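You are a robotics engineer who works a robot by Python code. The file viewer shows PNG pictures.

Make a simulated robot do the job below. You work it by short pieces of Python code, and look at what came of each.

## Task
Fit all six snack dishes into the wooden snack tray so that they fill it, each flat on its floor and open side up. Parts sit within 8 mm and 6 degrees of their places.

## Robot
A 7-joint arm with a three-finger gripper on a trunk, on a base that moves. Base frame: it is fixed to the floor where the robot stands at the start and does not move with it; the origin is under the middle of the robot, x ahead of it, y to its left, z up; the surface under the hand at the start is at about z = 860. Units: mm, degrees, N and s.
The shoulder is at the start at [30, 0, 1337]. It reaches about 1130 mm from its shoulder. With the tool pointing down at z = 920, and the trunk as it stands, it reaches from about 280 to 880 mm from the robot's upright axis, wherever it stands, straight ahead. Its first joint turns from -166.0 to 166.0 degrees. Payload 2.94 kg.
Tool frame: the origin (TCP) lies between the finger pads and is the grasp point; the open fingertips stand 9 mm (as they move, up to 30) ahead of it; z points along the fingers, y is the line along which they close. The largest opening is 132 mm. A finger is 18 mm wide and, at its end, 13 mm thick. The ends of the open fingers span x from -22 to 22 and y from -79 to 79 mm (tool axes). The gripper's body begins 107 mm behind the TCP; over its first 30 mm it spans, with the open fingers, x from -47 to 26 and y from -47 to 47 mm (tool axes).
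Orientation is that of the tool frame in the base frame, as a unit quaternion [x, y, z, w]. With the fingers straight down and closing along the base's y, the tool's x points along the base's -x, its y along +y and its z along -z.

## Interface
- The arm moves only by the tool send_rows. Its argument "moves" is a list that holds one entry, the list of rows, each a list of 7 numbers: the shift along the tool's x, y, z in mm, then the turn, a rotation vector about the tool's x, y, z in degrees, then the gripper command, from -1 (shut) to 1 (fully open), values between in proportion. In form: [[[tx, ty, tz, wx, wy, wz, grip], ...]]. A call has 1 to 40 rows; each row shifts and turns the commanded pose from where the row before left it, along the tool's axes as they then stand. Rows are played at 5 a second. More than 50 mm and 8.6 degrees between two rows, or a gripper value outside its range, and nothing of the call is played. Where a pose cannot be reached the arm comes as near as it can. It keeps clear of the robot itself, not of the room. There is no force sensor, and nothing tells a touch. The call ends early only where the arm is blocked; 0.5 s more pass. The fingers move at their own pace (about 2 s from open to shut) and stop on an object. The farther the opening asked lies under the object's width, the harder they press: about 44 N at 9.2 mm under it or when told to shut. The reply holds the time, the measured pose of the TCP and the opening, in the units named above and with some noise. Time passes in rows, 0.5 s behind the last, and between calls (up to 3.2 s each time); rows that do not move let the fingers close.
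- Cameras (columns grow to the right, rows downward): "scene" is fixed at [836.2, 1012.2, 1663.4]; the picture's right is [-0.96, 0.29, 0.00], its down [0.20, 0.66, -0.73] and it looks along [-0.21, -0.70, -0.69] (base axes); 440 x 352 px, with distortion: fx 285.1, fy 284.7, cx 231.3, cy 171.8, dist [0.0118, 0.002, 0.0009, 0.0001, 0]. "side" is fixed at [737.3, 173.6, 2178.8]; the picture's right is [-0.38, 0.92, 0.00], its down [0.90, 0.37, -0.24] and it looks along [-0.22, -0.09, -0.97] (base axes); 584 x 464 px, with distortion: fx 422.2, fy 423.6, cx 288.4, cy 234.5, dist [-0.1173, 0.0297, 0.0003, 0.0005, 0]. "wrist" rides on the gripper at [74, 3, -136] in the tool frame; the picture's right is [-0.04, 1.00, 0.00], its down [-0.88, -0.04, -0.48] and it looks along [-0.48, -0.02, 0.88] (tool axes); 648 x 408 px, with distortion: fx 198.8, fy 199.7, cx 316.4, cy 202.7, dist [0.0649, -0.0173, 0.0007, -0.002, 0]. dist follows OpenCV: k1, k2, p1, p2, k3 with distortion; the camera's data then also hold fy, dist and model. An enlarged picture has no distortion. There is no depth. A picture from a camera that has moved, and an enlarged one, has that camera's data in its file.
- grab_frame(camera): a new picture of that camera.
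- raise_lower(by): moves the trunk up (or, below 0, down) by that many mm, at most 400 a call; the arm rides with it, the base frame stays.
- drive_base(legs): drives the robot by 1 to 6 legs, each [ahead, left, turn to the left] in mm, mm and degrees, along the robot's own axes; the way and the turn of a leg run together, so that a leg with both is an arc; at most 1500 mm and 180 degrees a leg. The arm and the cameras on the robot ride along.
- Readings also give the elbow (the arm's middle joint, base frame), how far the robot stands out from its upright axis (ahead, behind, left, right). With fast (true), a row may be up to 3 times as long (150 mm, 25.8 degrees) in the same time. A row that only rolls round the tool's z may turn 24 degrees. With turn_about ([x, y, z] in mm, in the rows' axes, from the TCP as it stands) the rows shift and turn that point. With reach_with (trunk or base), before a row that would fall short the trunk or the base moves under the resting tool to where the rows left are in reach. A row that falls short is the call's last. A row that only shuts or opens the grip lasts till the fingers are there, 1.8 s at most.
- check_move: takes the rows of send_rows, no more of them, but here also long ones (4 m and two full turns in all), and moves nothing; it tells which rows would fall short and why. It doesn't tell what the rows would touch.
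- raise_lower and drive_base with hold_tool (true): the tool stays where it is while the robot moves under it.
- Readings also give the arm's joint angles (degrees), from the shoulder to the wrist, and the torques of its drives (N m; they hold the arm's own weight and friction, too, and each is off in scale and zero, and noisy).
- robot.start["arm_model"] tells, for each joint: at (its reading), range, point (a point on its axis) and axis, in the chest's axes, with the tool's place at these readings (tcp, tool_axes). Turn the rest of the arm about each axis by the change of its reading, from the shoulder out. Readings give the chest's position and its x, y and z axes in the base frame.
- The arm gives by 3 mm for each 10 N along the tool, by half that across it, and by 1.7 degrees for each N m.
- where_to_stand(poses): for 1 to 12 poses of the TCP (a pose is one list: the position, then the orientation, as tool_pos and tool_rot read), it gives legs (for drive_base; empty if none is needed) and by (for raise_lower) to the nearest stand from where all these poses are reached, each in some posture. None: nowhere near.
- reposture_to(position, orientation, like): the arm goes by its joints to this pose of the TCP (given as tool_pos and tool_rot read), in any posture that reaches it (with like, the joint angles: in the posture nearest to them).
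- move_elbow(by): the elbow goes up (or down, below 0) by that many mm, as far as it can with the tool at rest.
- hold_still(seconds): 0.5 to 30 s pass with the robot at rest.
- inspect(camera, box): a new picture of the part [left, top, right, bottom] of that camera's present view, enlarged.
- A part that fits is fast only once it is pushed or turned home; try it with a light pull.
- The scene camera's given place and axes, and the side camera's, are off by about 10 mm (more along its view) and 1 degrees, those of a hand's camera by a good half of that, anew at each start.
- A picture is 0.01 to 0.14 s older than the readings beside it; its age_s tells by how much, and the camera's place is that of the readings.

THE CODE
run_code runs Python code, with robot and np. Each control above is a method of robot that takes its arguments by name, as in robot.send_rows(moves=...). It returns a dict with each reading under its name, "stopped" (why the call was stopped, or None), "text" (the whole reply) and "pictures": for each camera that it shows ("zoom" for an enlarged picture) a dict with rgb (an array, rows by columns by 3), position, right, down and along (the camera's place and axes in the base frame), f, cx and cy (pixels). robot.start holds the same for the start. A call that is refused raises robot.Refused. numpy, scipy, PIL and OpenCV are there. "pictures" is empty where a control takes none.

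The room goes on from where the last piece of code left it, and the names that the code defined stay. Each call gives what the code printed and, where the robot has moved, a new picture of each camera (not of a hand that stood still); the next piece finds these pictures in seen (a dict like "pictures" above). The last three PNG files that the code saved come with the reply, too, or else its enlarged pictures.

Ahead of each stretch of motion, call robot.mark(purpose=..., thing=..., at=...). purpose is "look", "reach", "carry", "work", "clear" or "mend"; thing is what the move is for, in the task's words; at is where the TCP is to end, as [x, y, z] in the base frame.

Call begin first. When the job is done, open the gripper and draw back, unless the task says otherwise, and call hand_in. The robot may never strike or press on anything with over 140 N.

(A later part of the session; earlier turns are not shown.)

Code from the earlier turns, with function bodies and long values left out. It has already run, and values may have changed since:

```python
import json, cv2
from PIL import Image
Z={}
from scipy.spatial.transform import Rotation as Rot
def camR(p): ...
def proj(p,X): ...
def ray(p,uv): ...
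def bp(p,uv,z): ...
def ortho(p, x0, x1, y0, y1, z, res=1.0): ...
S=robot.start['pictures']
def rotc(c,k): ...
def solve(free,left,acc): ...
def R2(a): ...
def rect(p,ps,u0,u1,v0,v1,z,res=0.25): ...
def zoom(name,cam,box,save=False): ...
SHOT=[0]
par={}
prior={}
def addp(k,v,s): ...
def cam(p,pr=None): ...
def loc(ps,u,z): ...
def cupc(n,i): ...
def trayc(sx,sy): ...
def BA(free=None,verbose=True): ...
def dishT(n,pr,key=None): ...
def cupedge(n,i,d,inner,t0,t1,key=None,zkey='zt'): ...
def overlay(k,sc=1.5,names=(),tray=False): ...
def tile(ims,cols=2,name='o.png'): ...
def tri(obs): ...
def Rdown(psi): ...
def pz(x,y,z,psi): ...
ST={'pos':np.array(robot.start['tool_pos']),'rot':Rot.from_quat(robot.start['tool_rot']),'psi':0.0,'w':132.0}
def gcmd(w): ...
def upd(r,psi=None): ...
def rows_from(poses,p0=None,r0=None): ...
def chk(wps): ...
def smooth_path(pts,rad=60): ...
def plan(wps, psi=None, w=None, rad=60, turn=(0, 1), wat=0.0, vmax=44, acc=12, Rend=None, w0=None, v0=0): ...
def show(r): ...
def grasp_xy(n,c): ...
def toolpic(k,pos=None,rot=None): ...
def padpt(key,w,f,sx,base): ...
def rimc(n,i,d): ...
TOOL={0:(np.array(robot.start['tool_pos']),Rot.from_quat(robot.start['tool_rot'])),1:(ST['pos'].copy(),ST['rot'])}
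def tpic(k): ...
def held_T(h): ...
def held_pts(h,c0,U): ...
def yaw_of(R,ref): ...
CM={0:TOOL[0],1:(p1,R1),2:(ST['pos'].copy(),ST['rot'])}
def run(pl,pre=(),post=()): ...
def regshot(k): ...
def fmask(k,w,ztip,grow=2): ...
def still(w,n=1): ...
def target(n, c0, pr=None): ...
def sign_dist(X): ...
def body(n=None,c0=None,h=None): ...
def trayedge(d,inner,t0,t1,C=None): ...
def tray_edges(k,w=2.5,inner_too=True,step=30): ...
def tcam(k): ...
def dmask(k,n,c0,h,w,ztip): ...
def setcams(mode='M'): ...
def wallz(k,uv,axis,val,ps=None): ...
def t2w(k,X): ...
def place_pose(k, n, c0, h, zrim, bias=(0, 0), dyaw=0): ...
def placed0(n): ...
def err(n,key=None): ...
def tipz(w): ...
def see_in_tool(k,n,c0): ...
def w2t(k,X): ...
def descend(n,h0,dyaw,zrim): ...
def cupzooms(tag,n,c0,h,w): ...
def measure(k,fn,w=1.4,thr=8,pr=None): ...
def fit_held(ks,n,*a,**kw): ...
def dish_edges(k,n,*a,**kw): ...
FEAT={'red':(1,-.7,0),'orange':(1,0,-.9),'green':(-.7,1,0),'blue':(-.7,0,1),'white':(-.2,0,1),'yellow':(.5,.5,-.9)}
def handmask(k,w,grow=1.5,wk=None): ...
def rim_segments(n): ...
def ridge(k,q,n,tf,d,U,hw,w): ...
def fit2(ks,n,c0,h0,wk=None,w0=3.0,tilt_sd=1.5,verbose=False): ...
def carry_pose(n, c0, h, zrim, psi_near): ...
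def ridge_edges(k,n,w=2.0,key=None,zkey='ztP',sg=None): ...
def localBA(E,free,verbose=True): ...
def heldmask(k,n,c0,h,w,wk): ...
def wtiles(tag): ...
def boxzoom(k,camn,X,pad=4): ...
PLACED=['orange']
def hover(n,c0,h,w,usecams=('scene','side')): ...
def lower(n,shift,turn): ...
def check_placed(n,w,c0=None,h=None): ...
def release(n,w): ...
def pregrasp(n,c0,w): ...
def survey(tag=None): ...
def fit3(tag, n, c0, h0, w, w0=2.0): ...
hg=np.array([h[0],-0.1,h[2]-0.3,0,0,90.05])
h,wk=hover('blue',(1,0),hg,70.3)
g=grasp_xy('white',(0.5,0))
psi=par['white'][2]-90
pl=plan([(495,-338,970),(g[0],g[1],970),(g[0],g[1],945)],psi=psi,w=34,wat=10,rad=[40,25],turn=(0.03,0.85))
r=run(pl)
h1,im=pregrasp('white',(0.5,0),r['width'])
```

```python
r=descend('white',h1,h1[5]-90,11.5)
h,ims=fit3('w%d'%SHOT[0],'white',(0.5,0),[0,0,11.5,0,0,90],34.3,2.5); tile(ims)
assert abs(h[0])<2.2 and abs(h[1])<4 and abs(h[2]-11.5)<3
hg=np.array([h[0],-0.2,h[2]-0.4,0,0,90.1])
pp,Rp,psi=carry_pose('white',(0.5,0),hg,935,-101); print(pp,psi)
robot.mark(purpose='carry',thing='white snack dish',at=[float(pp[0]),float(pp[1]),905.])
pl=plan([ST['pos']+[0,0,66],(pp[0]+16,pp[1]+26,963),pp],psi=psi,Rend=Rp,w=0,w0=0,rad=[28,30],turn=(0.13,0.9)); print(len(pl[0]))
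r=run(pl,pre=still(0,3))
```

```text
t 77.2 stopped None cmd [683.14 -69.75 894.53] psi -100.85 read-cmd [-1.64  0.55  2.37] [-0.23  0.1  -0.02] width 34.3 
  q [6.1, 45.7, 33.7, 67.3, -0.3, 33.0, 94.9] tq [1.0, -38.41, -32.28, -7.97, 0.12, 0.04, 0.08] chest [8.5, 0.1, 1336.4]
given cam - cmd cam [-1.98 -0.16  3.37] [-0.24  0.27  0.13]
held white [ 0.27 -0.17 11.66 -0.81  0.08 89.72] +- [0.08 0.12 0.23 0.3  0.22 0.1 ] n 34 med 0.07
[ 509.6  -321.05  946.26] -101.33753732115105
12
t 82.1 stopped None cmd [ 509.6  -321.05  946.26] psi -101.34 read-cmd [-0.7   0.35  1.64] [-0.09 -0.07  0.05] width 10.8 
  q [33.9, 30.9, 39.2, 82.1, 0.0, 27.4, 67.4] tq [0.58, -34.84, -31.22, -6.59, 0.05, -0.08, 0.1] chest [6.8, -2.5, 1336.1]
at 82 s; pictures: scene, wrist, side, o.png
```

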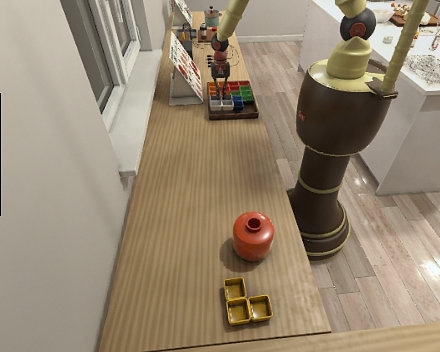

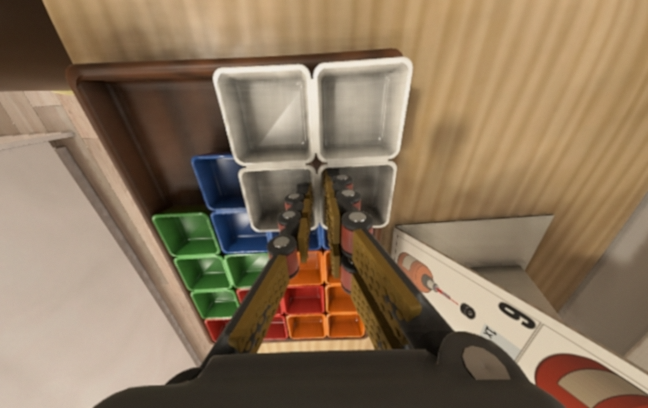

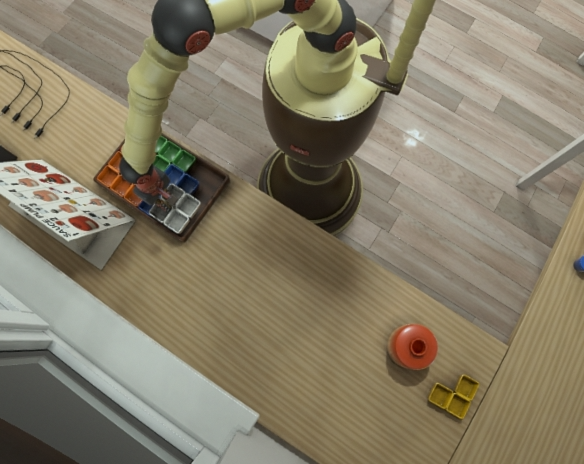

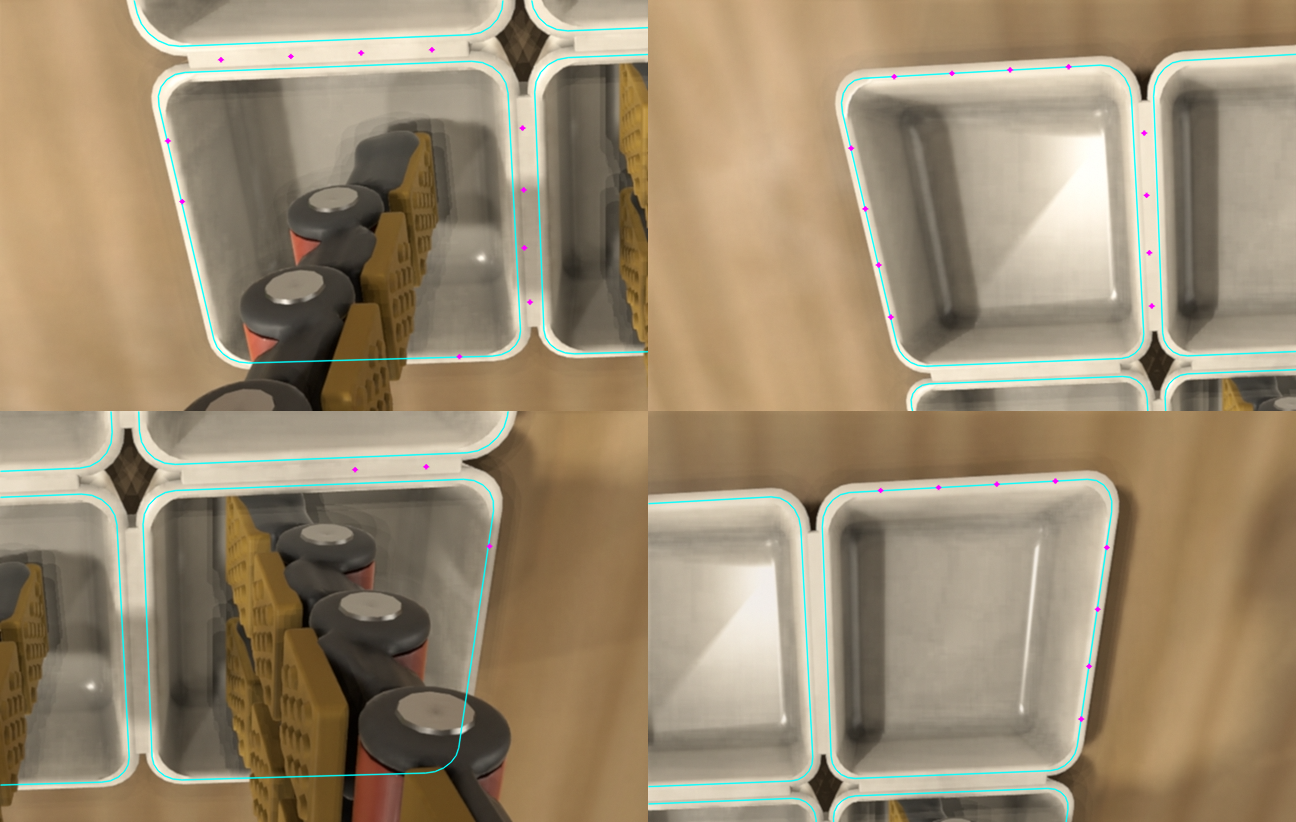

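```python
h,wk=hover('white',(0.5,0),hg,10.8)
pp,Rp=place_pose(wk,'white',(0.5,0),h,893.6,bias=(0.7,-0.1))
```

```text
given cam - cmd cam [-0.75  1.29  1.44] [-0.15  0.09  0.02]
held white [ 0.34 -0.42 11.06 -0.77  0.22 90.12] +- [0.07 0.13 0.29 0.3  0.34 0.09] n 33 med 0.03
rms pts 0 edges 1.54473852836197 91
rms pts 0 edges 0.712338921811061 94
shot25 [ 0.08  0.57 -1.24 -0.02  0.1  -0.09] +- [0.35 0.39 0.23 0.07 0.06 0.05]
rms pts 0 edges 0.5753281884300647 97
held white [-0.15 -0.31 11.8  -0.36 -0.05 90.03] +- [0.18 0.1  0.22 0.19 0.15 0.11] n 61 med 0.07
held white [ 0.31 -0.27 11.24 -0.35 -0.06 90.08] +- [0.07 0.07 0.18 0.16 0.17 0.07] n 94 med 0.14
shift [  1.    -0.7  -43.91] turn [ 0.24  0.36 -0.13]
at 82 s; pictures: o.png
```

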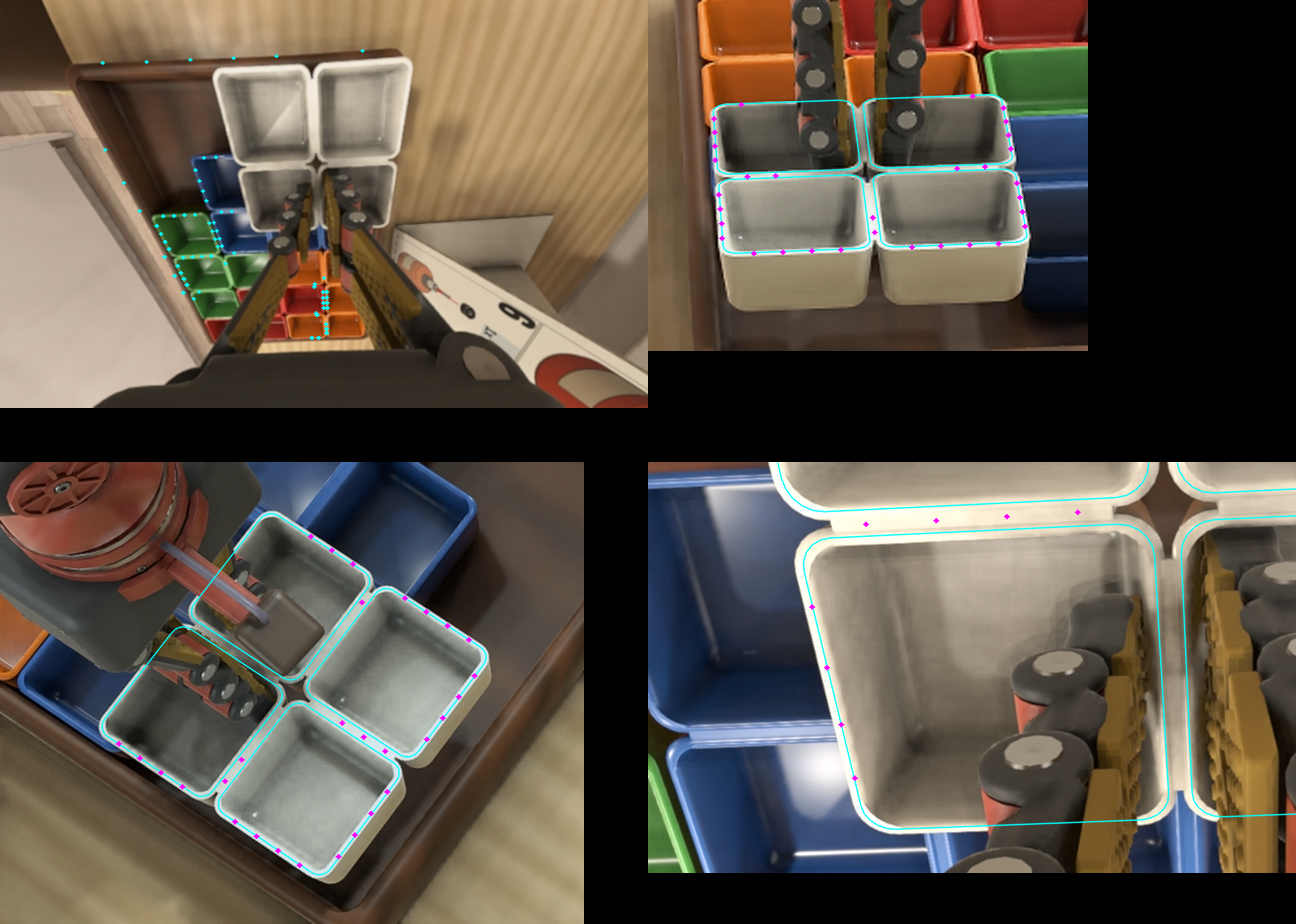

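```python
r=lower('white',np.array([0.9,-0.45,-43.8]),np.array([0.2,0.35,-0.1]))
check_placed('white',10.8)
```

```text
t 84.2 stopped None cmd [ 510.5  -321.5   902.46] psi -101.44 read-cmd [-2.1   1.7   3.24] [-0.15  0.13  0.08] width 10.8 
  q [33.7, 36.0, 39.8, 78.9, -0.4, 25.3, 68.0] tq [0.61, -35.96, -30.85, -5.89, 0.11, 0.3, 0.13] chest [6.9, -2.5, 1336.1]
given cam - cmd cam [0.09 1.05 3.7 ] [-0.32  0.15  0.15]
rms pts 0 edges 0.3368490131222441 58
rms pts 0 edges 0.32941334009852585 61
whiteP [ 480.71 -315.26  -11.11] +- [0.1  0.18 0.1 ]
zwhite [893.98] +- [0.19]
rms pts 0 edges 0.3300677488889284 61
white off its place (tray axes) [ 0.68 -0.15] yaw 0.13
at 84 s; pictures: scene, wrist, side, o.png
```

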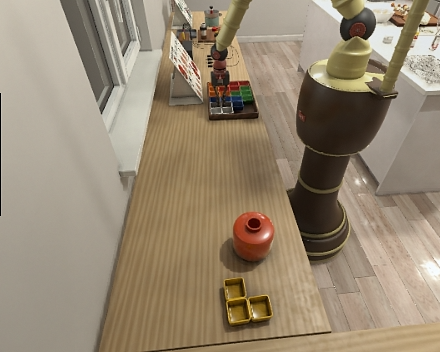

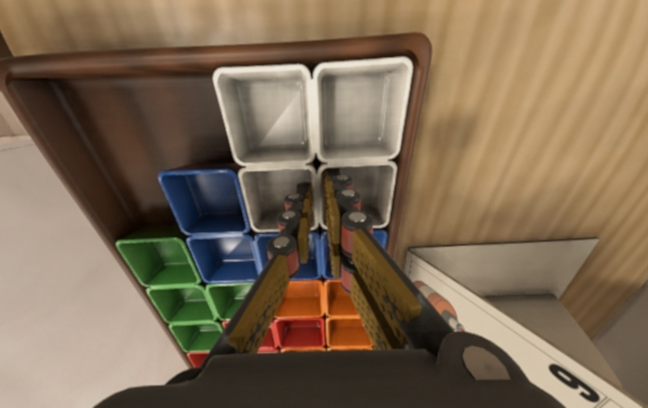

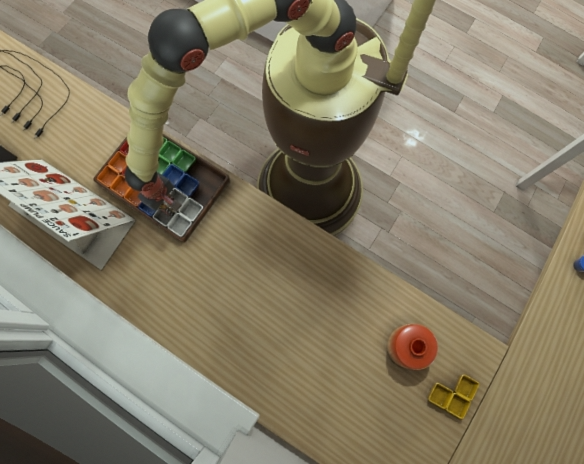

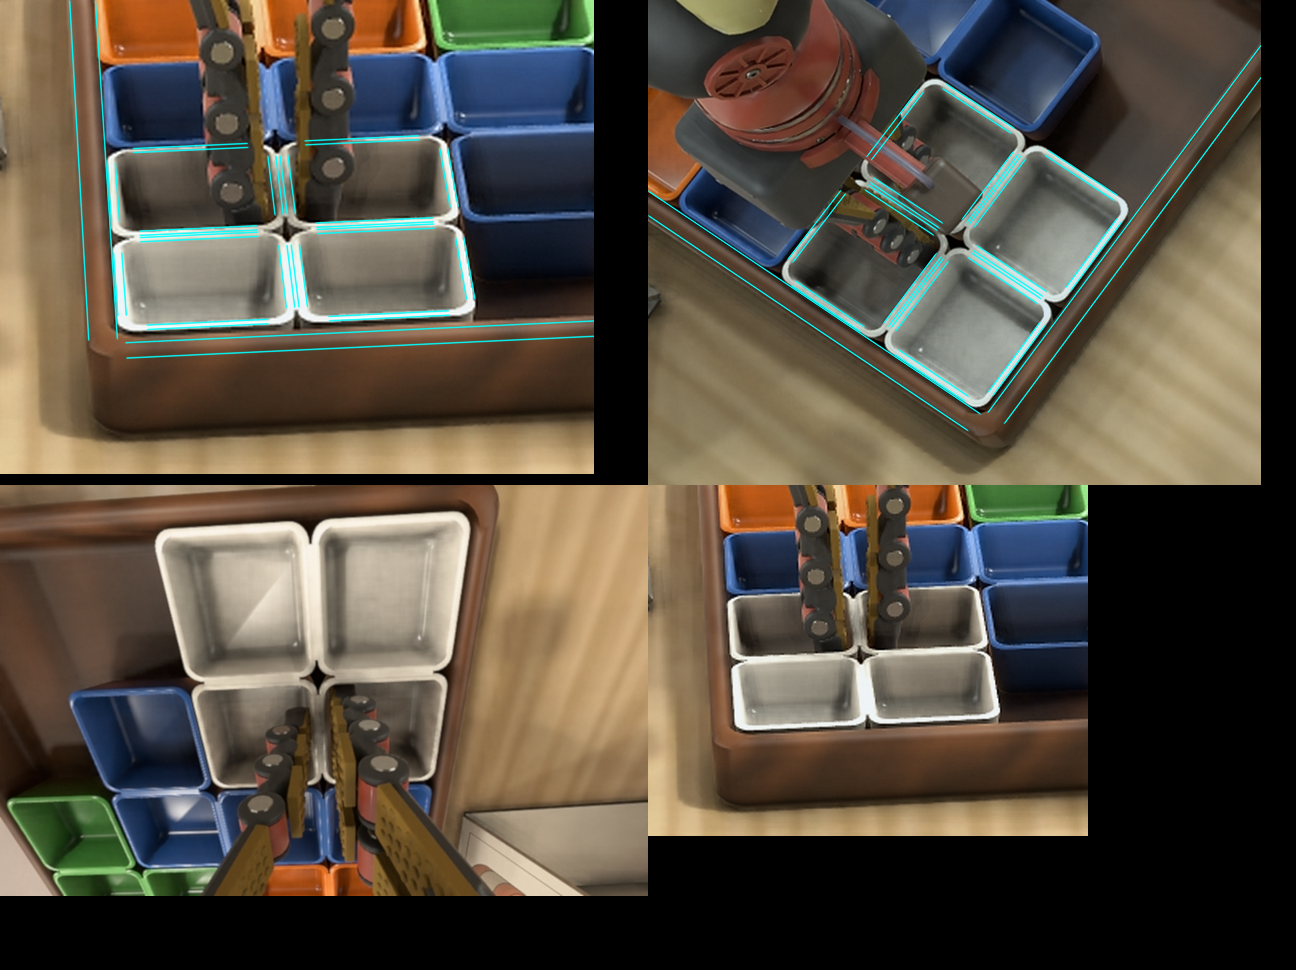

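```python
def full(cn,src=None):
    p=dict((src or S)[cn]); p['cam']=cn; p['shot']=0; return cam(p)
qs,qc,qw=full('side'),full('scene'),full('wrist')
print('leg foot (side)',bp(qs,[(521,184)],0))
for z in (0,30,400,800): print('white strips',z,bp(qw,[(511,147),(640,170),(200,114),(261,107)],z)[:,:2].ravel())
print('counter edge',bp(qs,[(250,195),(380,272),(504,344)],860)[:,:2].ravel())
Z['fs']=dict(S['side'],cam='side',shot=0); Z['fc']=dict(S['scene'],cam='scene',shot=0)
print('pot knob',tri([('fs',(418,346)),('fc',(254,221))]))
zoom('fl1','side',[330,90,584,400],True); zoom('fl2','scene',[240,150,440,352],True)
Image.fromarray(cv2.resize(S['wrist']['rgb'][60:240,420:648],None,fx=3,fy=3,interpolation=cv2.INTER_CUBIC)).save('fl3.png')
```

```text
leg foot (side) [[-526.52 1088.64    0.  ]]
white strips 0 [  559.91   743.93   752.56  1633.     273.73 -1124.84   249.06  -767.63]
white strips 30 [  551.57   716.3    739.74  1584.72   272.03 -1109.07   247.94  -760.16]
white strips 400 [ 448.72  375.53  581.7   989.29  251.15 -914.54  234.12 -667.95]
white strips 800 [ 337.52    7.14  410.85  345.58  228.58 -704.24  219.19 -568.26]
counter edge [ 368.07 -108.3   445.59  369.42  511.76  809.85]
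pot knob (array([627.  , 520.14, 980.3 ]), [0.4, 0.4])
at 84 s; pictures: fl1.png, fl2.png, fl3.png
```

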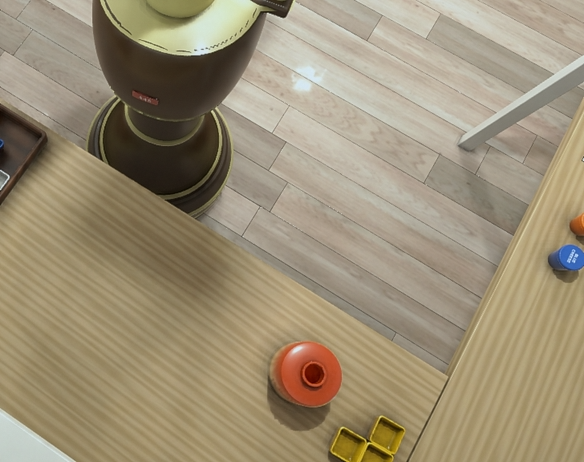

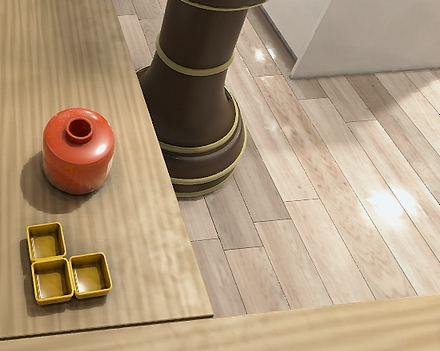

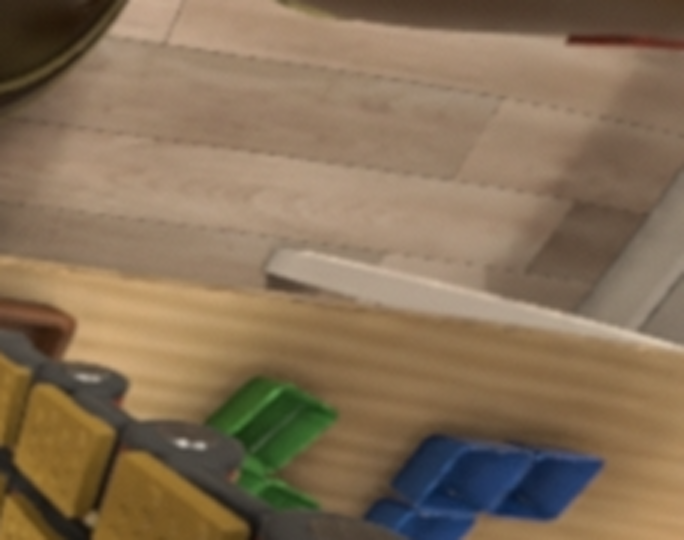

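```python
robot.mark(purpose='clear',thing='white snack dish',at=[float(v) for v in ST['pos']+[0,0,65]])
r=run(plan([ST['pos']+[0,0,65]],w=34,w0=34,vmax=32,acc=14),pre=still(34,2)); PLACED.append('white')
b0=np.array(r['robot x, y, heading']); print(b0)
g=grasp_xy('yellow',(1,0.5)); print(g)
robot.mark(purpose='reach',thing='yellow snack dish',at=[float(g[0]),float(g[1]),897.])
r=robot.drive_base(legs=[[44.,287.,0.]]); print(r['text']); SHOT[0]+=1
b1=np.array(r['robot x, y, heading']); Rz=Rot.from_euler('z',b1[2]-b0[2],degrees=True)
ST['pos']=Rz.apply(ST['pos']-np.r_[b0[:2],0])+np.r_[b1[:2],0]; ST['rot']=Rz*ST['rot']; ST['psi']=yaw_of(ST['rot'],ST['psi'])
print('cmd',ST['pos'],'read-cmd',np.array(r['tool_pos'])-ST['pos'],np.degrees((Rot.from_quat(r['tool_rot'])*ST['rot'].inv()).as_rotvec()))
CM[SHOT[0]]=(ST['pos'].copy(),ST['rot']); TOOL[SHOT[0]]=(np.array(r['tool_pos']),Rot.from_quat(r['tool_rot']))
tile(survey())
```

```text
t 86.7 stopped None cmd [ 510.5  -321.5   967.46] psi -101.44 read-cmd [-0.   -0.5   2.24] [-0.09 -0.07  0.08] width 34.1 
  q [33.9, 29.0, 38.5, 83.0, 0.0, 29.2, 67.4] tq [0.42, -32.51, -30.99, -6.72, 0.04, 0.11, 0.16] chest [6.7, -2.5, 1336.0]
[ 0.8 -2.   0. ]
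[733.11 689.36]
t: 89.1
tool_pos: [553.9, -28.1, 969.1]
tool_rot: [0.772, 0.636, -0.001, 0.002]
width: 34.1
joint angles: [33.8, 28.9, 38.5, 83.1, -0.1, 29.1, 67.5]
joint torques: [1.88, -33.38, -30.99, -6.92, 0.11, 0.07, 0.11]
elbow: [348.3, 107.9, 1582.9]
trunk travel left (down, up): [-401.0, 139.0]
robot x, y, heading: [41.9, 291.2, 0.0]
stands out: [576.0, 271.0, 271.0, 382.0]
chest position: [50.5, 287.5, 1335.9]
chest axes: [[1.0, 0.0038, -0.0047], [-0.0038, 1.0, 0.001], [0.0047, -0.001, 1.0]]
cmd [551.6  -28.3  967.46] read-cmd [2.3  0.2  1.64] [-0.25 -0.06  0.4 ]
rms pts 0 edges 1.00868999697572 571
rms pts 0 edges 0.6365609667717027 547
orange off its place (tray axes) [ 1.47 -0.53] yaw 0.02
red off its place (tray axes) [ 0.57 -0.56] yaw -0.19
green off its place (tray axes) [-0.51 -1.04] yaw 0.09
blue off its place (tray axes) [ 0.45 -0.94] yaw -0.24
white off its place (tray axes) [ 0.08 -0.5 ] yaw -0.04
at 89 s; pictures: scene, wrist, side, o.png
```

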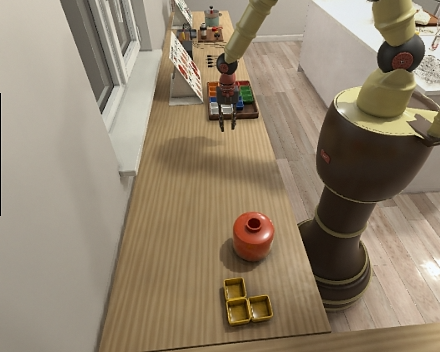

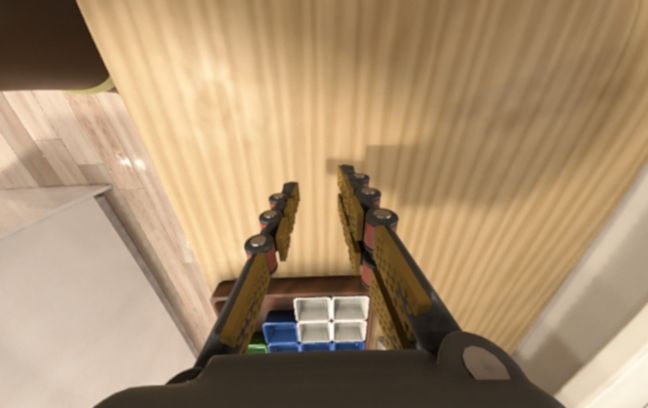

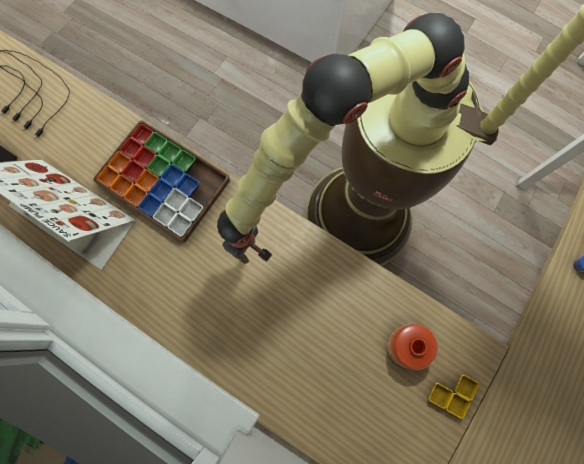

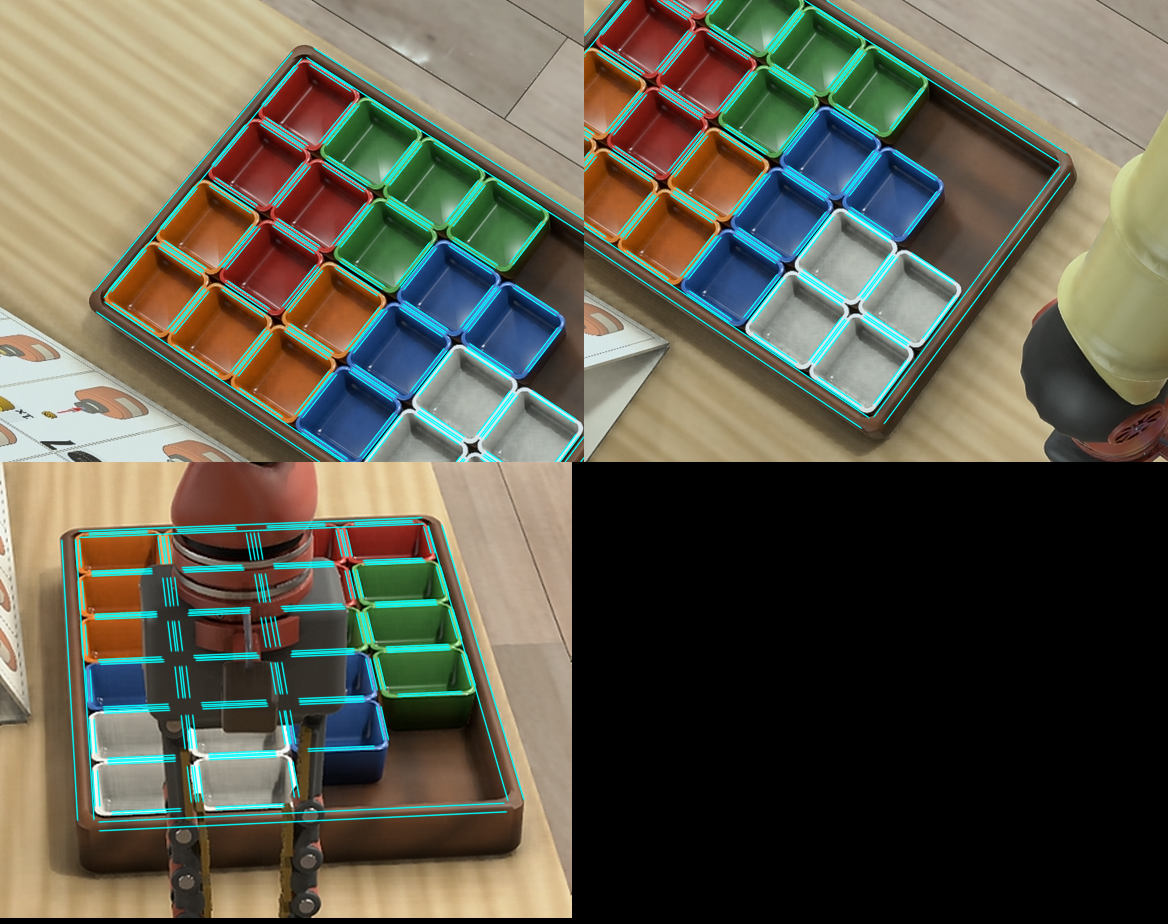

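```python
ST['pos']=np.array([554.0,-28.8,967.4])
psi=par['yellow'][2]
pl=plan([(640,300,1058),(g[0],g[1],1058),(g[0],g[1],948)],psi=psi,w=34,rad=[150,70],turn=(0.03,0.75)); print(len(pl[0]))
def pot_dist(X): return np.hypot(np.maximum(np.hypot(X[:,0]-627,X[:,1]-520)-75,0),np.maximum(X[:,2]-982,0)).min()
B=np.vstack([body(),[[x,y,30] for x in(-22,22) for y in(-32,32)]])
print(np.round([pot_dist(R.apply(B)+p) for p,R,w in pl[0]]))
c=robot.check_move(moves=[rows_from(pl[0])])['text']; print(c); assert 'every row' in c
r=run(pl)
s=SHOT[0]; zoom('w%d_a'%s,'wrist',[180,60,460,290]); regshot('w%d_a'%s); prior['shot%d'%s]=(np.zeros(6),np.array([4,4,3,.3,.3,.4])); setcams()
tile([overlay('w%d_a'%s,1,['yellow'])],1)
```

```text
23
[392. 378. 354. 321. 288. 259. 229. 186. 146. 112.  77.  52.  46.  46.  46.  46.  46.  58.  68.  55.  52.  52.  52.]
every row is in reach
t 94.9 stopped None cmd [733.11 689.36 948.  ] psi -7.85 read-cmd [-4.41 -0.76 -1.3 ] [-0.24 -0.1   0.17] width 34.1 
  q [-31.3, 57.6, 22.1, 50.4, -0.4, 49.6, 39.4] tq [1.09, -44.76, -35.44, -10.37, 0.14, 0.22, 0.1] chest [50.4, 294.0, 1335.9]
given cam - cmd cam [-4.52  0.02 -0.3 ] [-0.37 -0.09  0.2 ]
at 95 s; pictures: scene, wrist, side, o.png
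```

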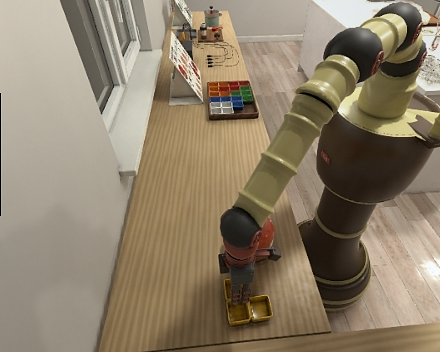

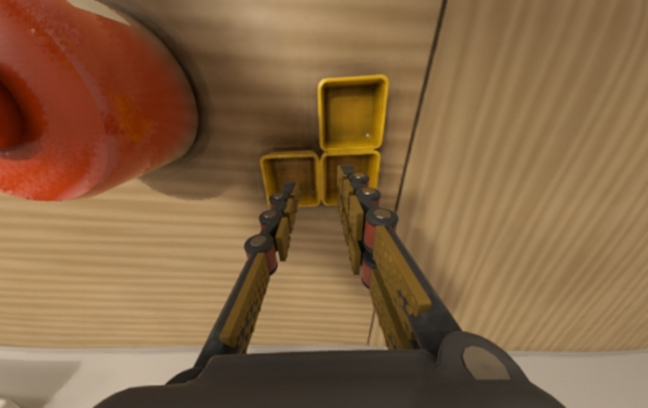

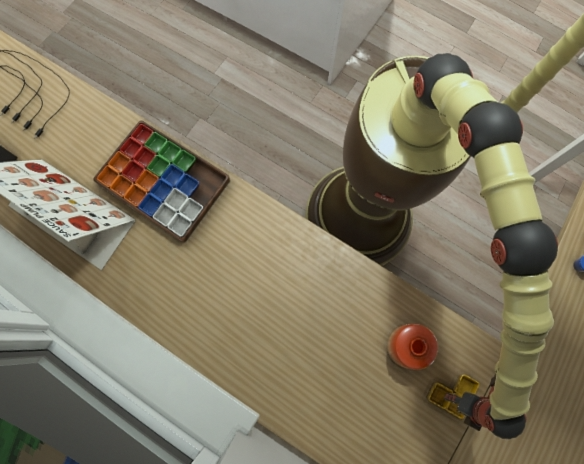

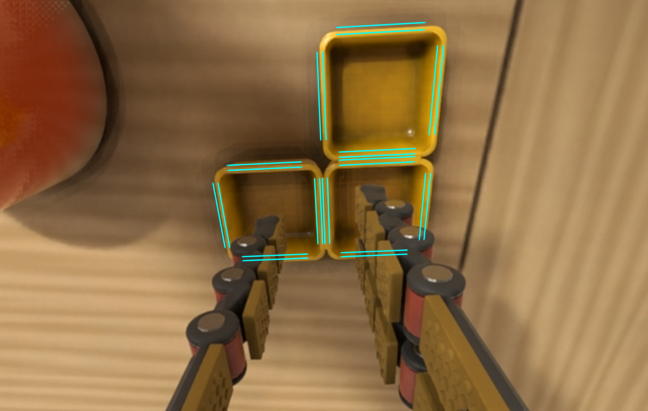

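```python
h1,im=pregrasp('yellow',(1,0.5),34.1); tile([im]+survey())
```

```text
given cam - cmd cam [-4.52  0.02 -0.3 ] [-0.37 -0.09  0.2 ]
rms pts 0 edges 2.4416119409360886 31
rms pts 0 edges 2.3234913876327075 44
shot29 [-0.39 -1.82 -0.43 -0.14 -0.13 -0.28] +- [0.96 1.02 0.43 0.3  0.25 0.18]
rms pts 0 edges 1.4976695029294724 42
predicted [-2.7   1.04 62.23  0.    0.   -0.12] measured [-4.07  1.96 61.93  0.    0.   -0.31]
rms pts 0 edges 0.8310183239784766 653
rms pts 0 edges 0.5964615443628271 630
orange off its place (tray axes) [ 1.67 -0.54] yaw 0.01
red off its place (tray axes) [ 0.6  -0.56] yaw -0.19
green off its place (tray axes) [-0.5  -1.04] yaw 0.1
blue off its place (tray axes) [ 0.46 -0.91] yaw -0.25
white off its place (tray axes) [ 0.11 -0.48] yaw -0.04
at 95 s; pictures: o.png
```

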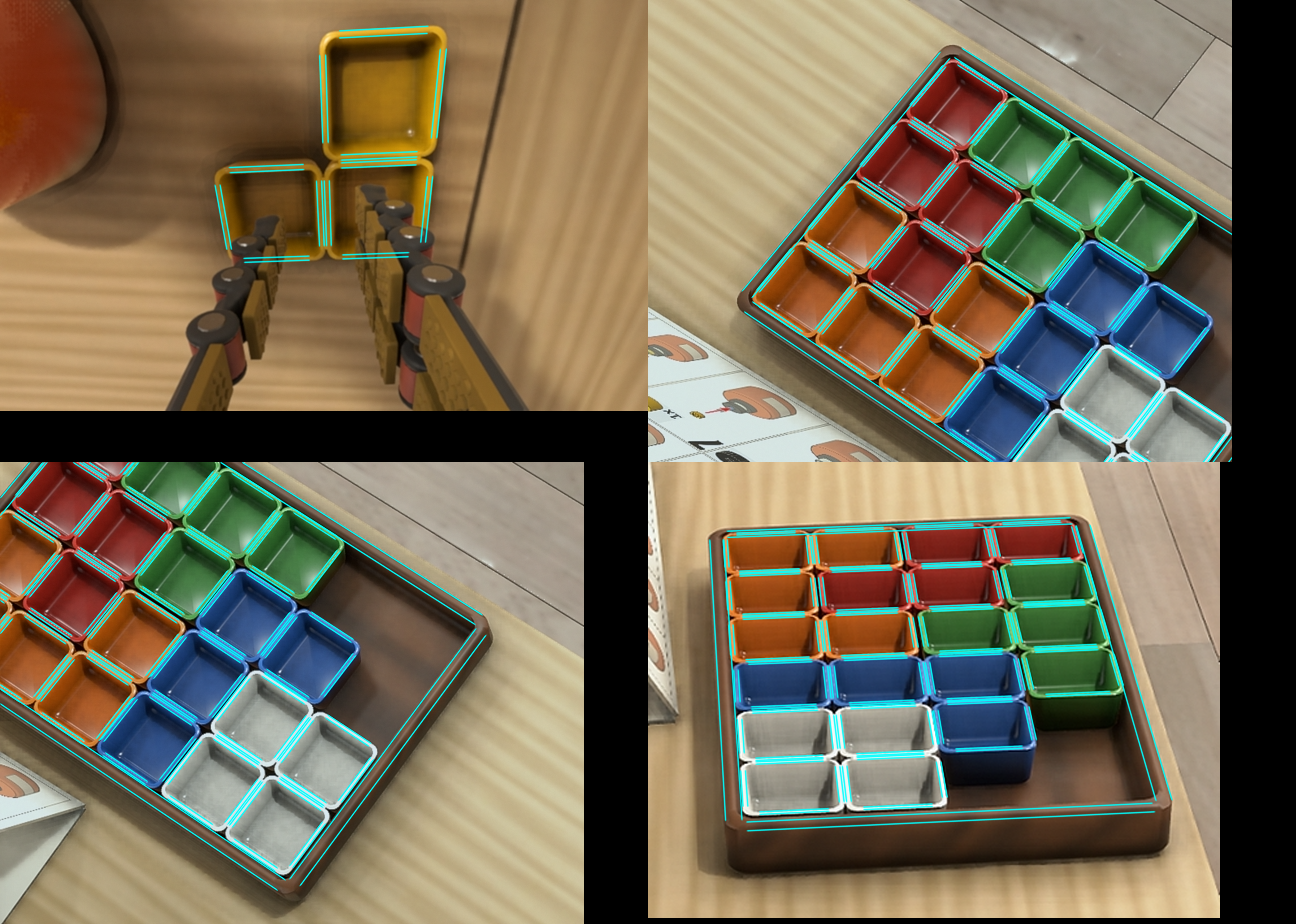

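```python
s=SHOT[0]; kc=['w%d_c%d'%(s,i) for i in range(3)]
h2,ims=fit2(kc,'yellow',(1,0.5),h1,w0=2.0,tilt_sd=0.3,verbose=True); tile(ims)
```

```text
held yellow [-4.27  2.28 61.14 -0.14  0.1   0.01] +- [0.11 0.19 0.46 0.29 0.3  0.15] n 20 med 0.09
w29_c0 0 [-1.  0.] [0.08 0.07 0.08 0.08]
w29_c0 0 [0. 1.] [ 0.04 -0.01  0.05]
w29_c0 0 [ 0. -1.] [-0.11 -0.08 -0.01  0.05]
w29_c1 1 [-1.  0.] [ 0.16 -0.15 -0.31 -0.1 ]
w29_c1 1 [0. 1.] [-0.93 -0.92 -0.98]
w29_c1 1 [ 0. -1.] [-0.41 -0.21]
at 95 s; pictures: o.png
```

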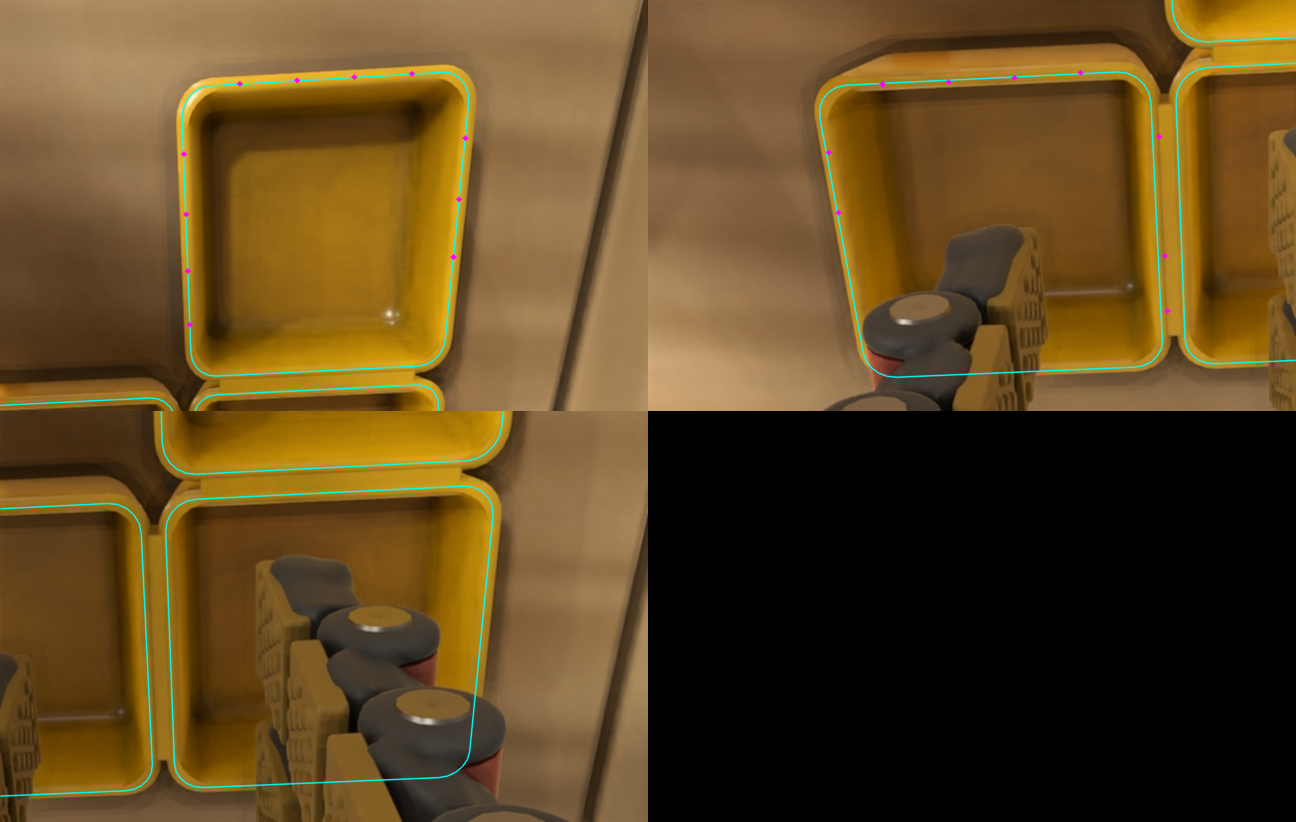

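```python
r=descend('yellow',[-4.15,2.1,61.6],-0.1,11.5)
h,ims=fit3('w%d'%SHOT[0],'yellow',(1,0.5),[0,0,11.5,0,0,0],34.1,2.5); tile(ims)
assert abs(h[0])<2.2 and abs(h[1])<4 and abs(h[2]-11.5)<3
hg=np.array([h[0],-0.3,h[2]-0.5,-0.4,0,0.1])
pp,Rp,psi=carry_pose('yellow',(1,0.5),hg,937,79); print(pp,psi)
pl=plan([ST['pos']+[0,0,168],(590,260,1064),(pp[0]+12,pp[1]+34,972),pp],psi=psi,Rend=Rp,w=0,w0=0,rad=[65,150,40],turn=(0.15,0.9)); print(len(pl[0]))
B=body('yellow',(1,0.5),hg); pd=[pot_dist(R.apply(B)+p) for p,R,w in pl[0]]; print(np.round(pd)); assert min(pd)>30
c=robot.check_move(moves=[rows_from(pl[0])])['text']; print(c); assert 'every row' in c
robot.mark(purpose='carry',thing='yellow snack dish',at=[float(pp[0]),float(pp[1]),905.])
r=run(pl,pre=still(0,3))
```

```text
t 96.5 stopped None cmd [737.51 690.87 897.9 ] psi -7.95 read-cmd [-4.61  0.03 -0.5 ] [-0.24 -0.1   0.27] width 34.1 
  q [-31.3, 63.7, 21.3, 46.4, -0.4, 48.4, 39.4] tq [0.97, -45.68, -35.36, -10.07, 0.19, -0.02, 0.19] chest [50.6, 294.2, 1335.8]
given cam - cmd cam [-4.64  1.88  0.4 ] [-0.55 -0.04  0.35]
held yellow [-0.04 -0.7  10.79 -0.14 -0.01 -0.32] +- [0.13 0.17 0.47 0.3  0.29 0.16] n 19 med 0.10
[ 403.06 -238.46  947.29] 78.66246267884895
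30
[ 56.  56.  56.  57.  57.  49.  46.  46.  46.  46.  46.  46.  46.  69. 105. 147. 190. 235. 280. 326. 373. 420. 466. 509. 550. 588. 624. 649. 663. 667.]
every row is in reach
t 105.0 stopped None cmd [ 403.06 -238.46  947.29] psi 78.66 read-cmd [ 1.44 -3.14  3.51] [-0.13 -0.08  0.46] width 10.7 
  q [58.5, 36.2, 35.7, 75.2, 0.8, 32.0, -138.0] tq [0.62, -37.04, -32.64, -7.68, 0.01, 0.13, 0.21] chest [48.1, 282.8, 1336.3]
at 105 s; pictures: scene, wrist, side, o.png
```

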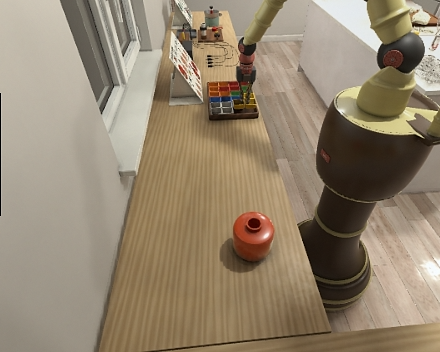

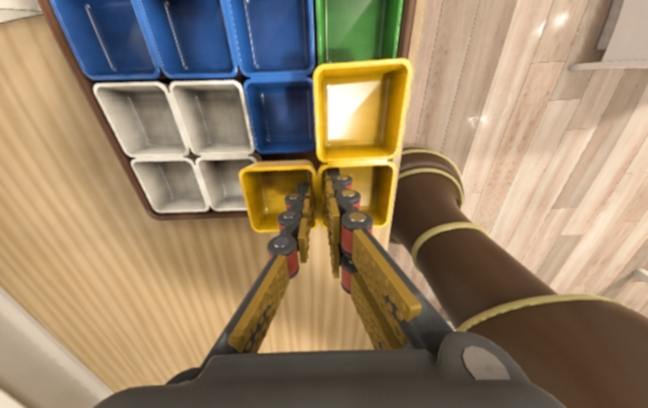

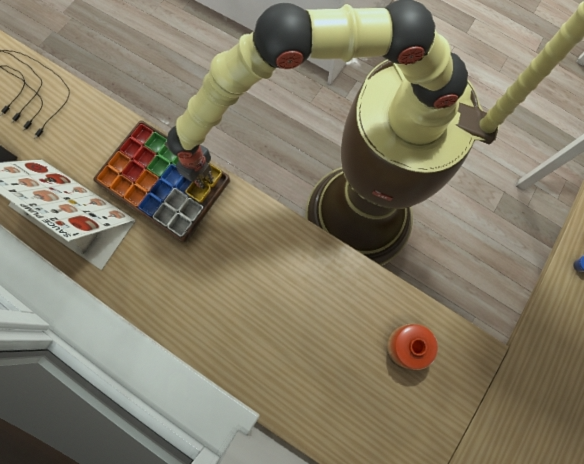

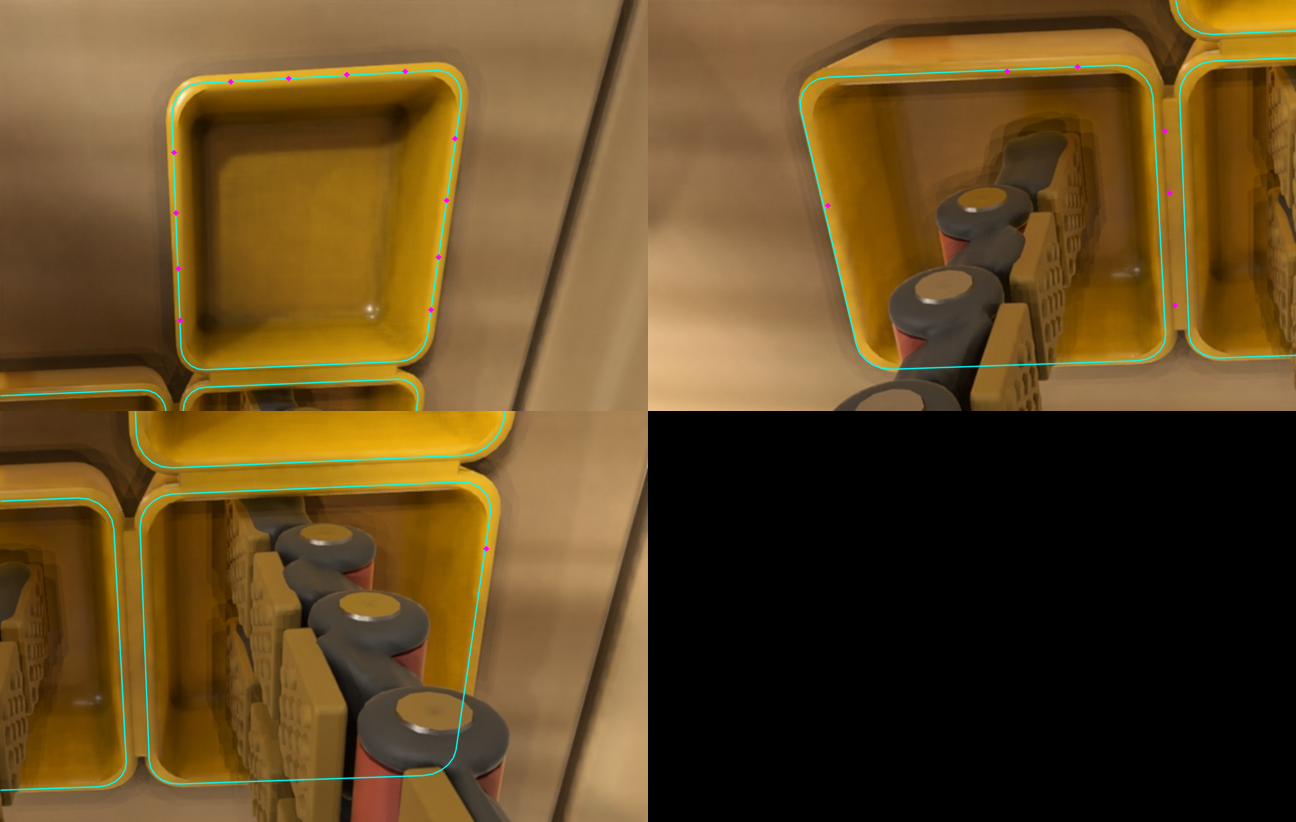

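```python
addp('shot%d'%SHOT[0],np.zeros(6),[3,3,3,.3,.3,.4])
h,wk=hover('yellow',(1,0.5),hg,10.7)
pp,Rp=place_pose(wk,'yellow',(1,0.5),h,893.6,bias=(-0.2,-0.1))
```

```text
given cam - cmd cam [ 1.02 -1.27  3.83] [-0.11 -0.3   0.45]
held yellow [-0.9   0.07 12.01  0.82  0.91 -1.92] +- [0.16 0.21 0.37 0.47 0.76 0.15] n 20 med 0.21
rms pts 0 edges 2.4351733435889167 93
rms pts 0 edges 0.4708933587090714 89
shot31 [-0.87 -1.53 -1.38  0.04 -0.1  -0.21] +- [0.35 0.37 0.3  0.1  0.1  0.06]
rms pts 0 edges 0.4737415688623795 89
held yellow [ 0.15 -0.54 11.62 -0.58  0.71  0.16] +- [0.23 0.14 0.28 0.25 0.27 0.2 ] n 30 med 0.12
held yellow [-0.98 -0.34 11.73 -0.68  0.19 -1.93] +- [0.13 0.14 0.27 0.35 0.38 0.14] n 45 med 0.31
shift [ -1.95   2.79 -44.84] turn [ 0.3  -0.01  1.59]
at 105 s; pictures: o.png
```

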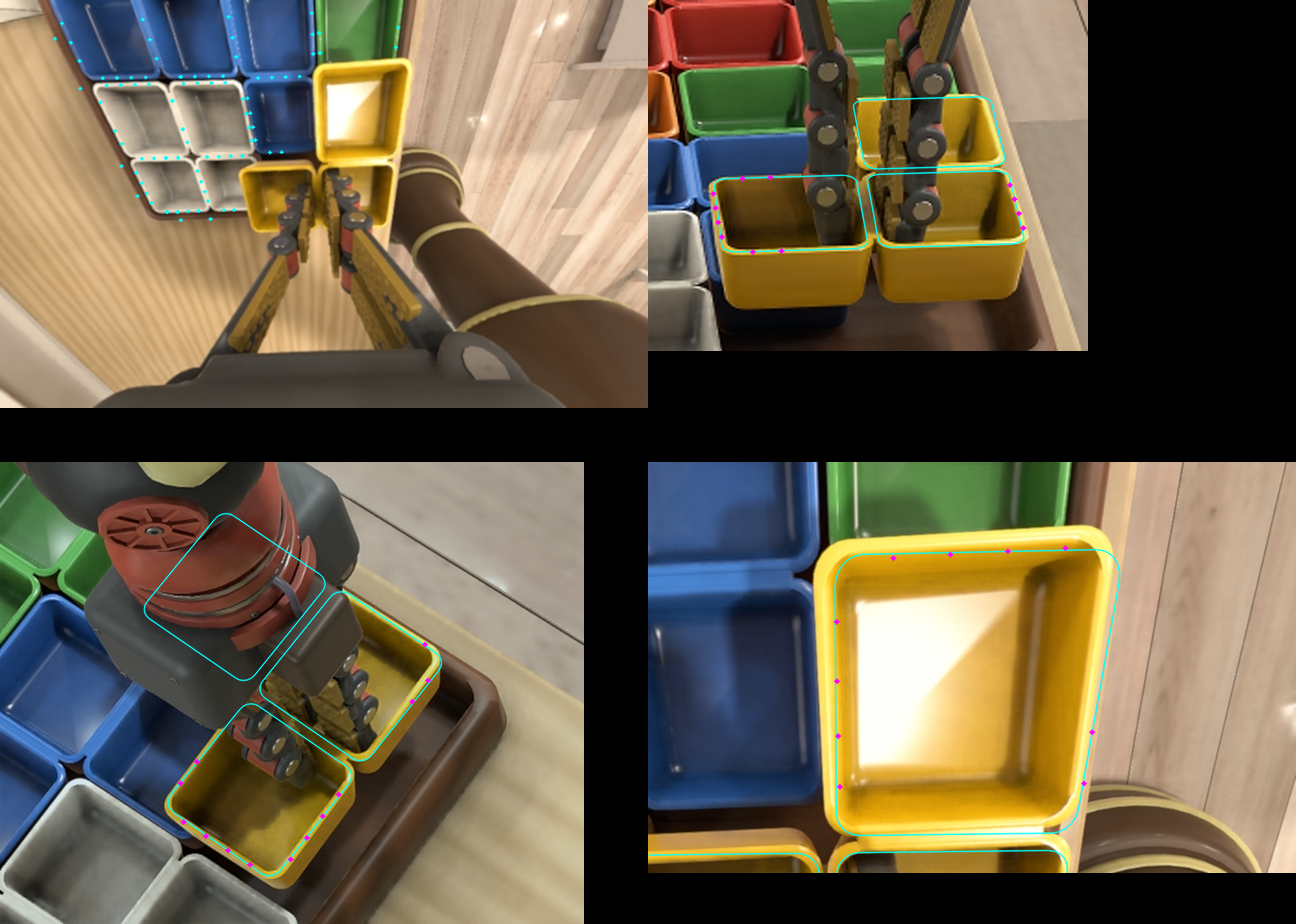

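```python
s=SHOT[0]; kc=['w%d_c%d'%(s,i) for i in range(3)]; kf=['sc%d_h'%s,'si%d_h'%s]
FEAT['yellow']=(0.5,0.6,-0.35)
h0=np.array([0.1,-0.45,11.3,-0.5,0.2,0.1])
ha,_=fit2(kc,'yellow',(1,0.5),h0,w0=1.3,tilt_sd=0.7,verbose=True)
hb,_=fit_held(kc,'yellow',(1,0.5),h0,1.2,tilt_sd=0.7)
h,ims=fit2(kc+kf,'yellow',(1,0.5),h0,wk=wk,w0=1.3,tilt_sd=0.7); tile(ims)
for hh in(ha,hb,h): place_pose(wk,'yellow',(1,0.5),hh,893.6,bias=(-0.2,-0.1))
```

```text
held yellow [ 0.02 -0.11 11.66  0.09 -0.22 -0.11] +- [0.09 0.15 0.28 0.36 0.43 0.1 ] n 23 med 0.03
w31_c0 0 [1. 0.] [0.05 0.05 0.  ]
w31_c0 0 [-1.  0.] [ 0.03  0.01  0.03 -0.02]
w31_c0 0 [0. 1.] [-0.02 -0.01 -0.04 -0.09]
w31_c0 0 [ 0. -1.] [-0.04 -0.17]
w31_c1 1 [-1.  0.] [ 0.1   0.02 -0.03 -0.03]
w31_c1 1 [ 0. -1.] [-0.    0.04  0.02  0.01]
w31_c2 2 [0. 1.] [0.   0.01]
held yellow [-0.03 -0.41 11.74 -0.57  0.17  0.09] +- [0.08 0.11 0.19 0.25 0.31 0.08] n 47 med 0.08
held yellow [ 0.03 -0.4  11.8  -0.41  0.16 -0.12] +- [0.07 0.11 0.14 0.2  0.24 0.09] n 54 med 0.13
shift [ -1.38   3.8  -44.9 ] turn [ 0.05  0.82 -0.24]
shift [ -1.84   3.75 -44.82] turn [ 0.31  0.09 -0.44]
shift [ -1.79   3.81 -44.76] turn [ 0.33  0.26 -0.22]
at 105 s; pictures: o.png
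```

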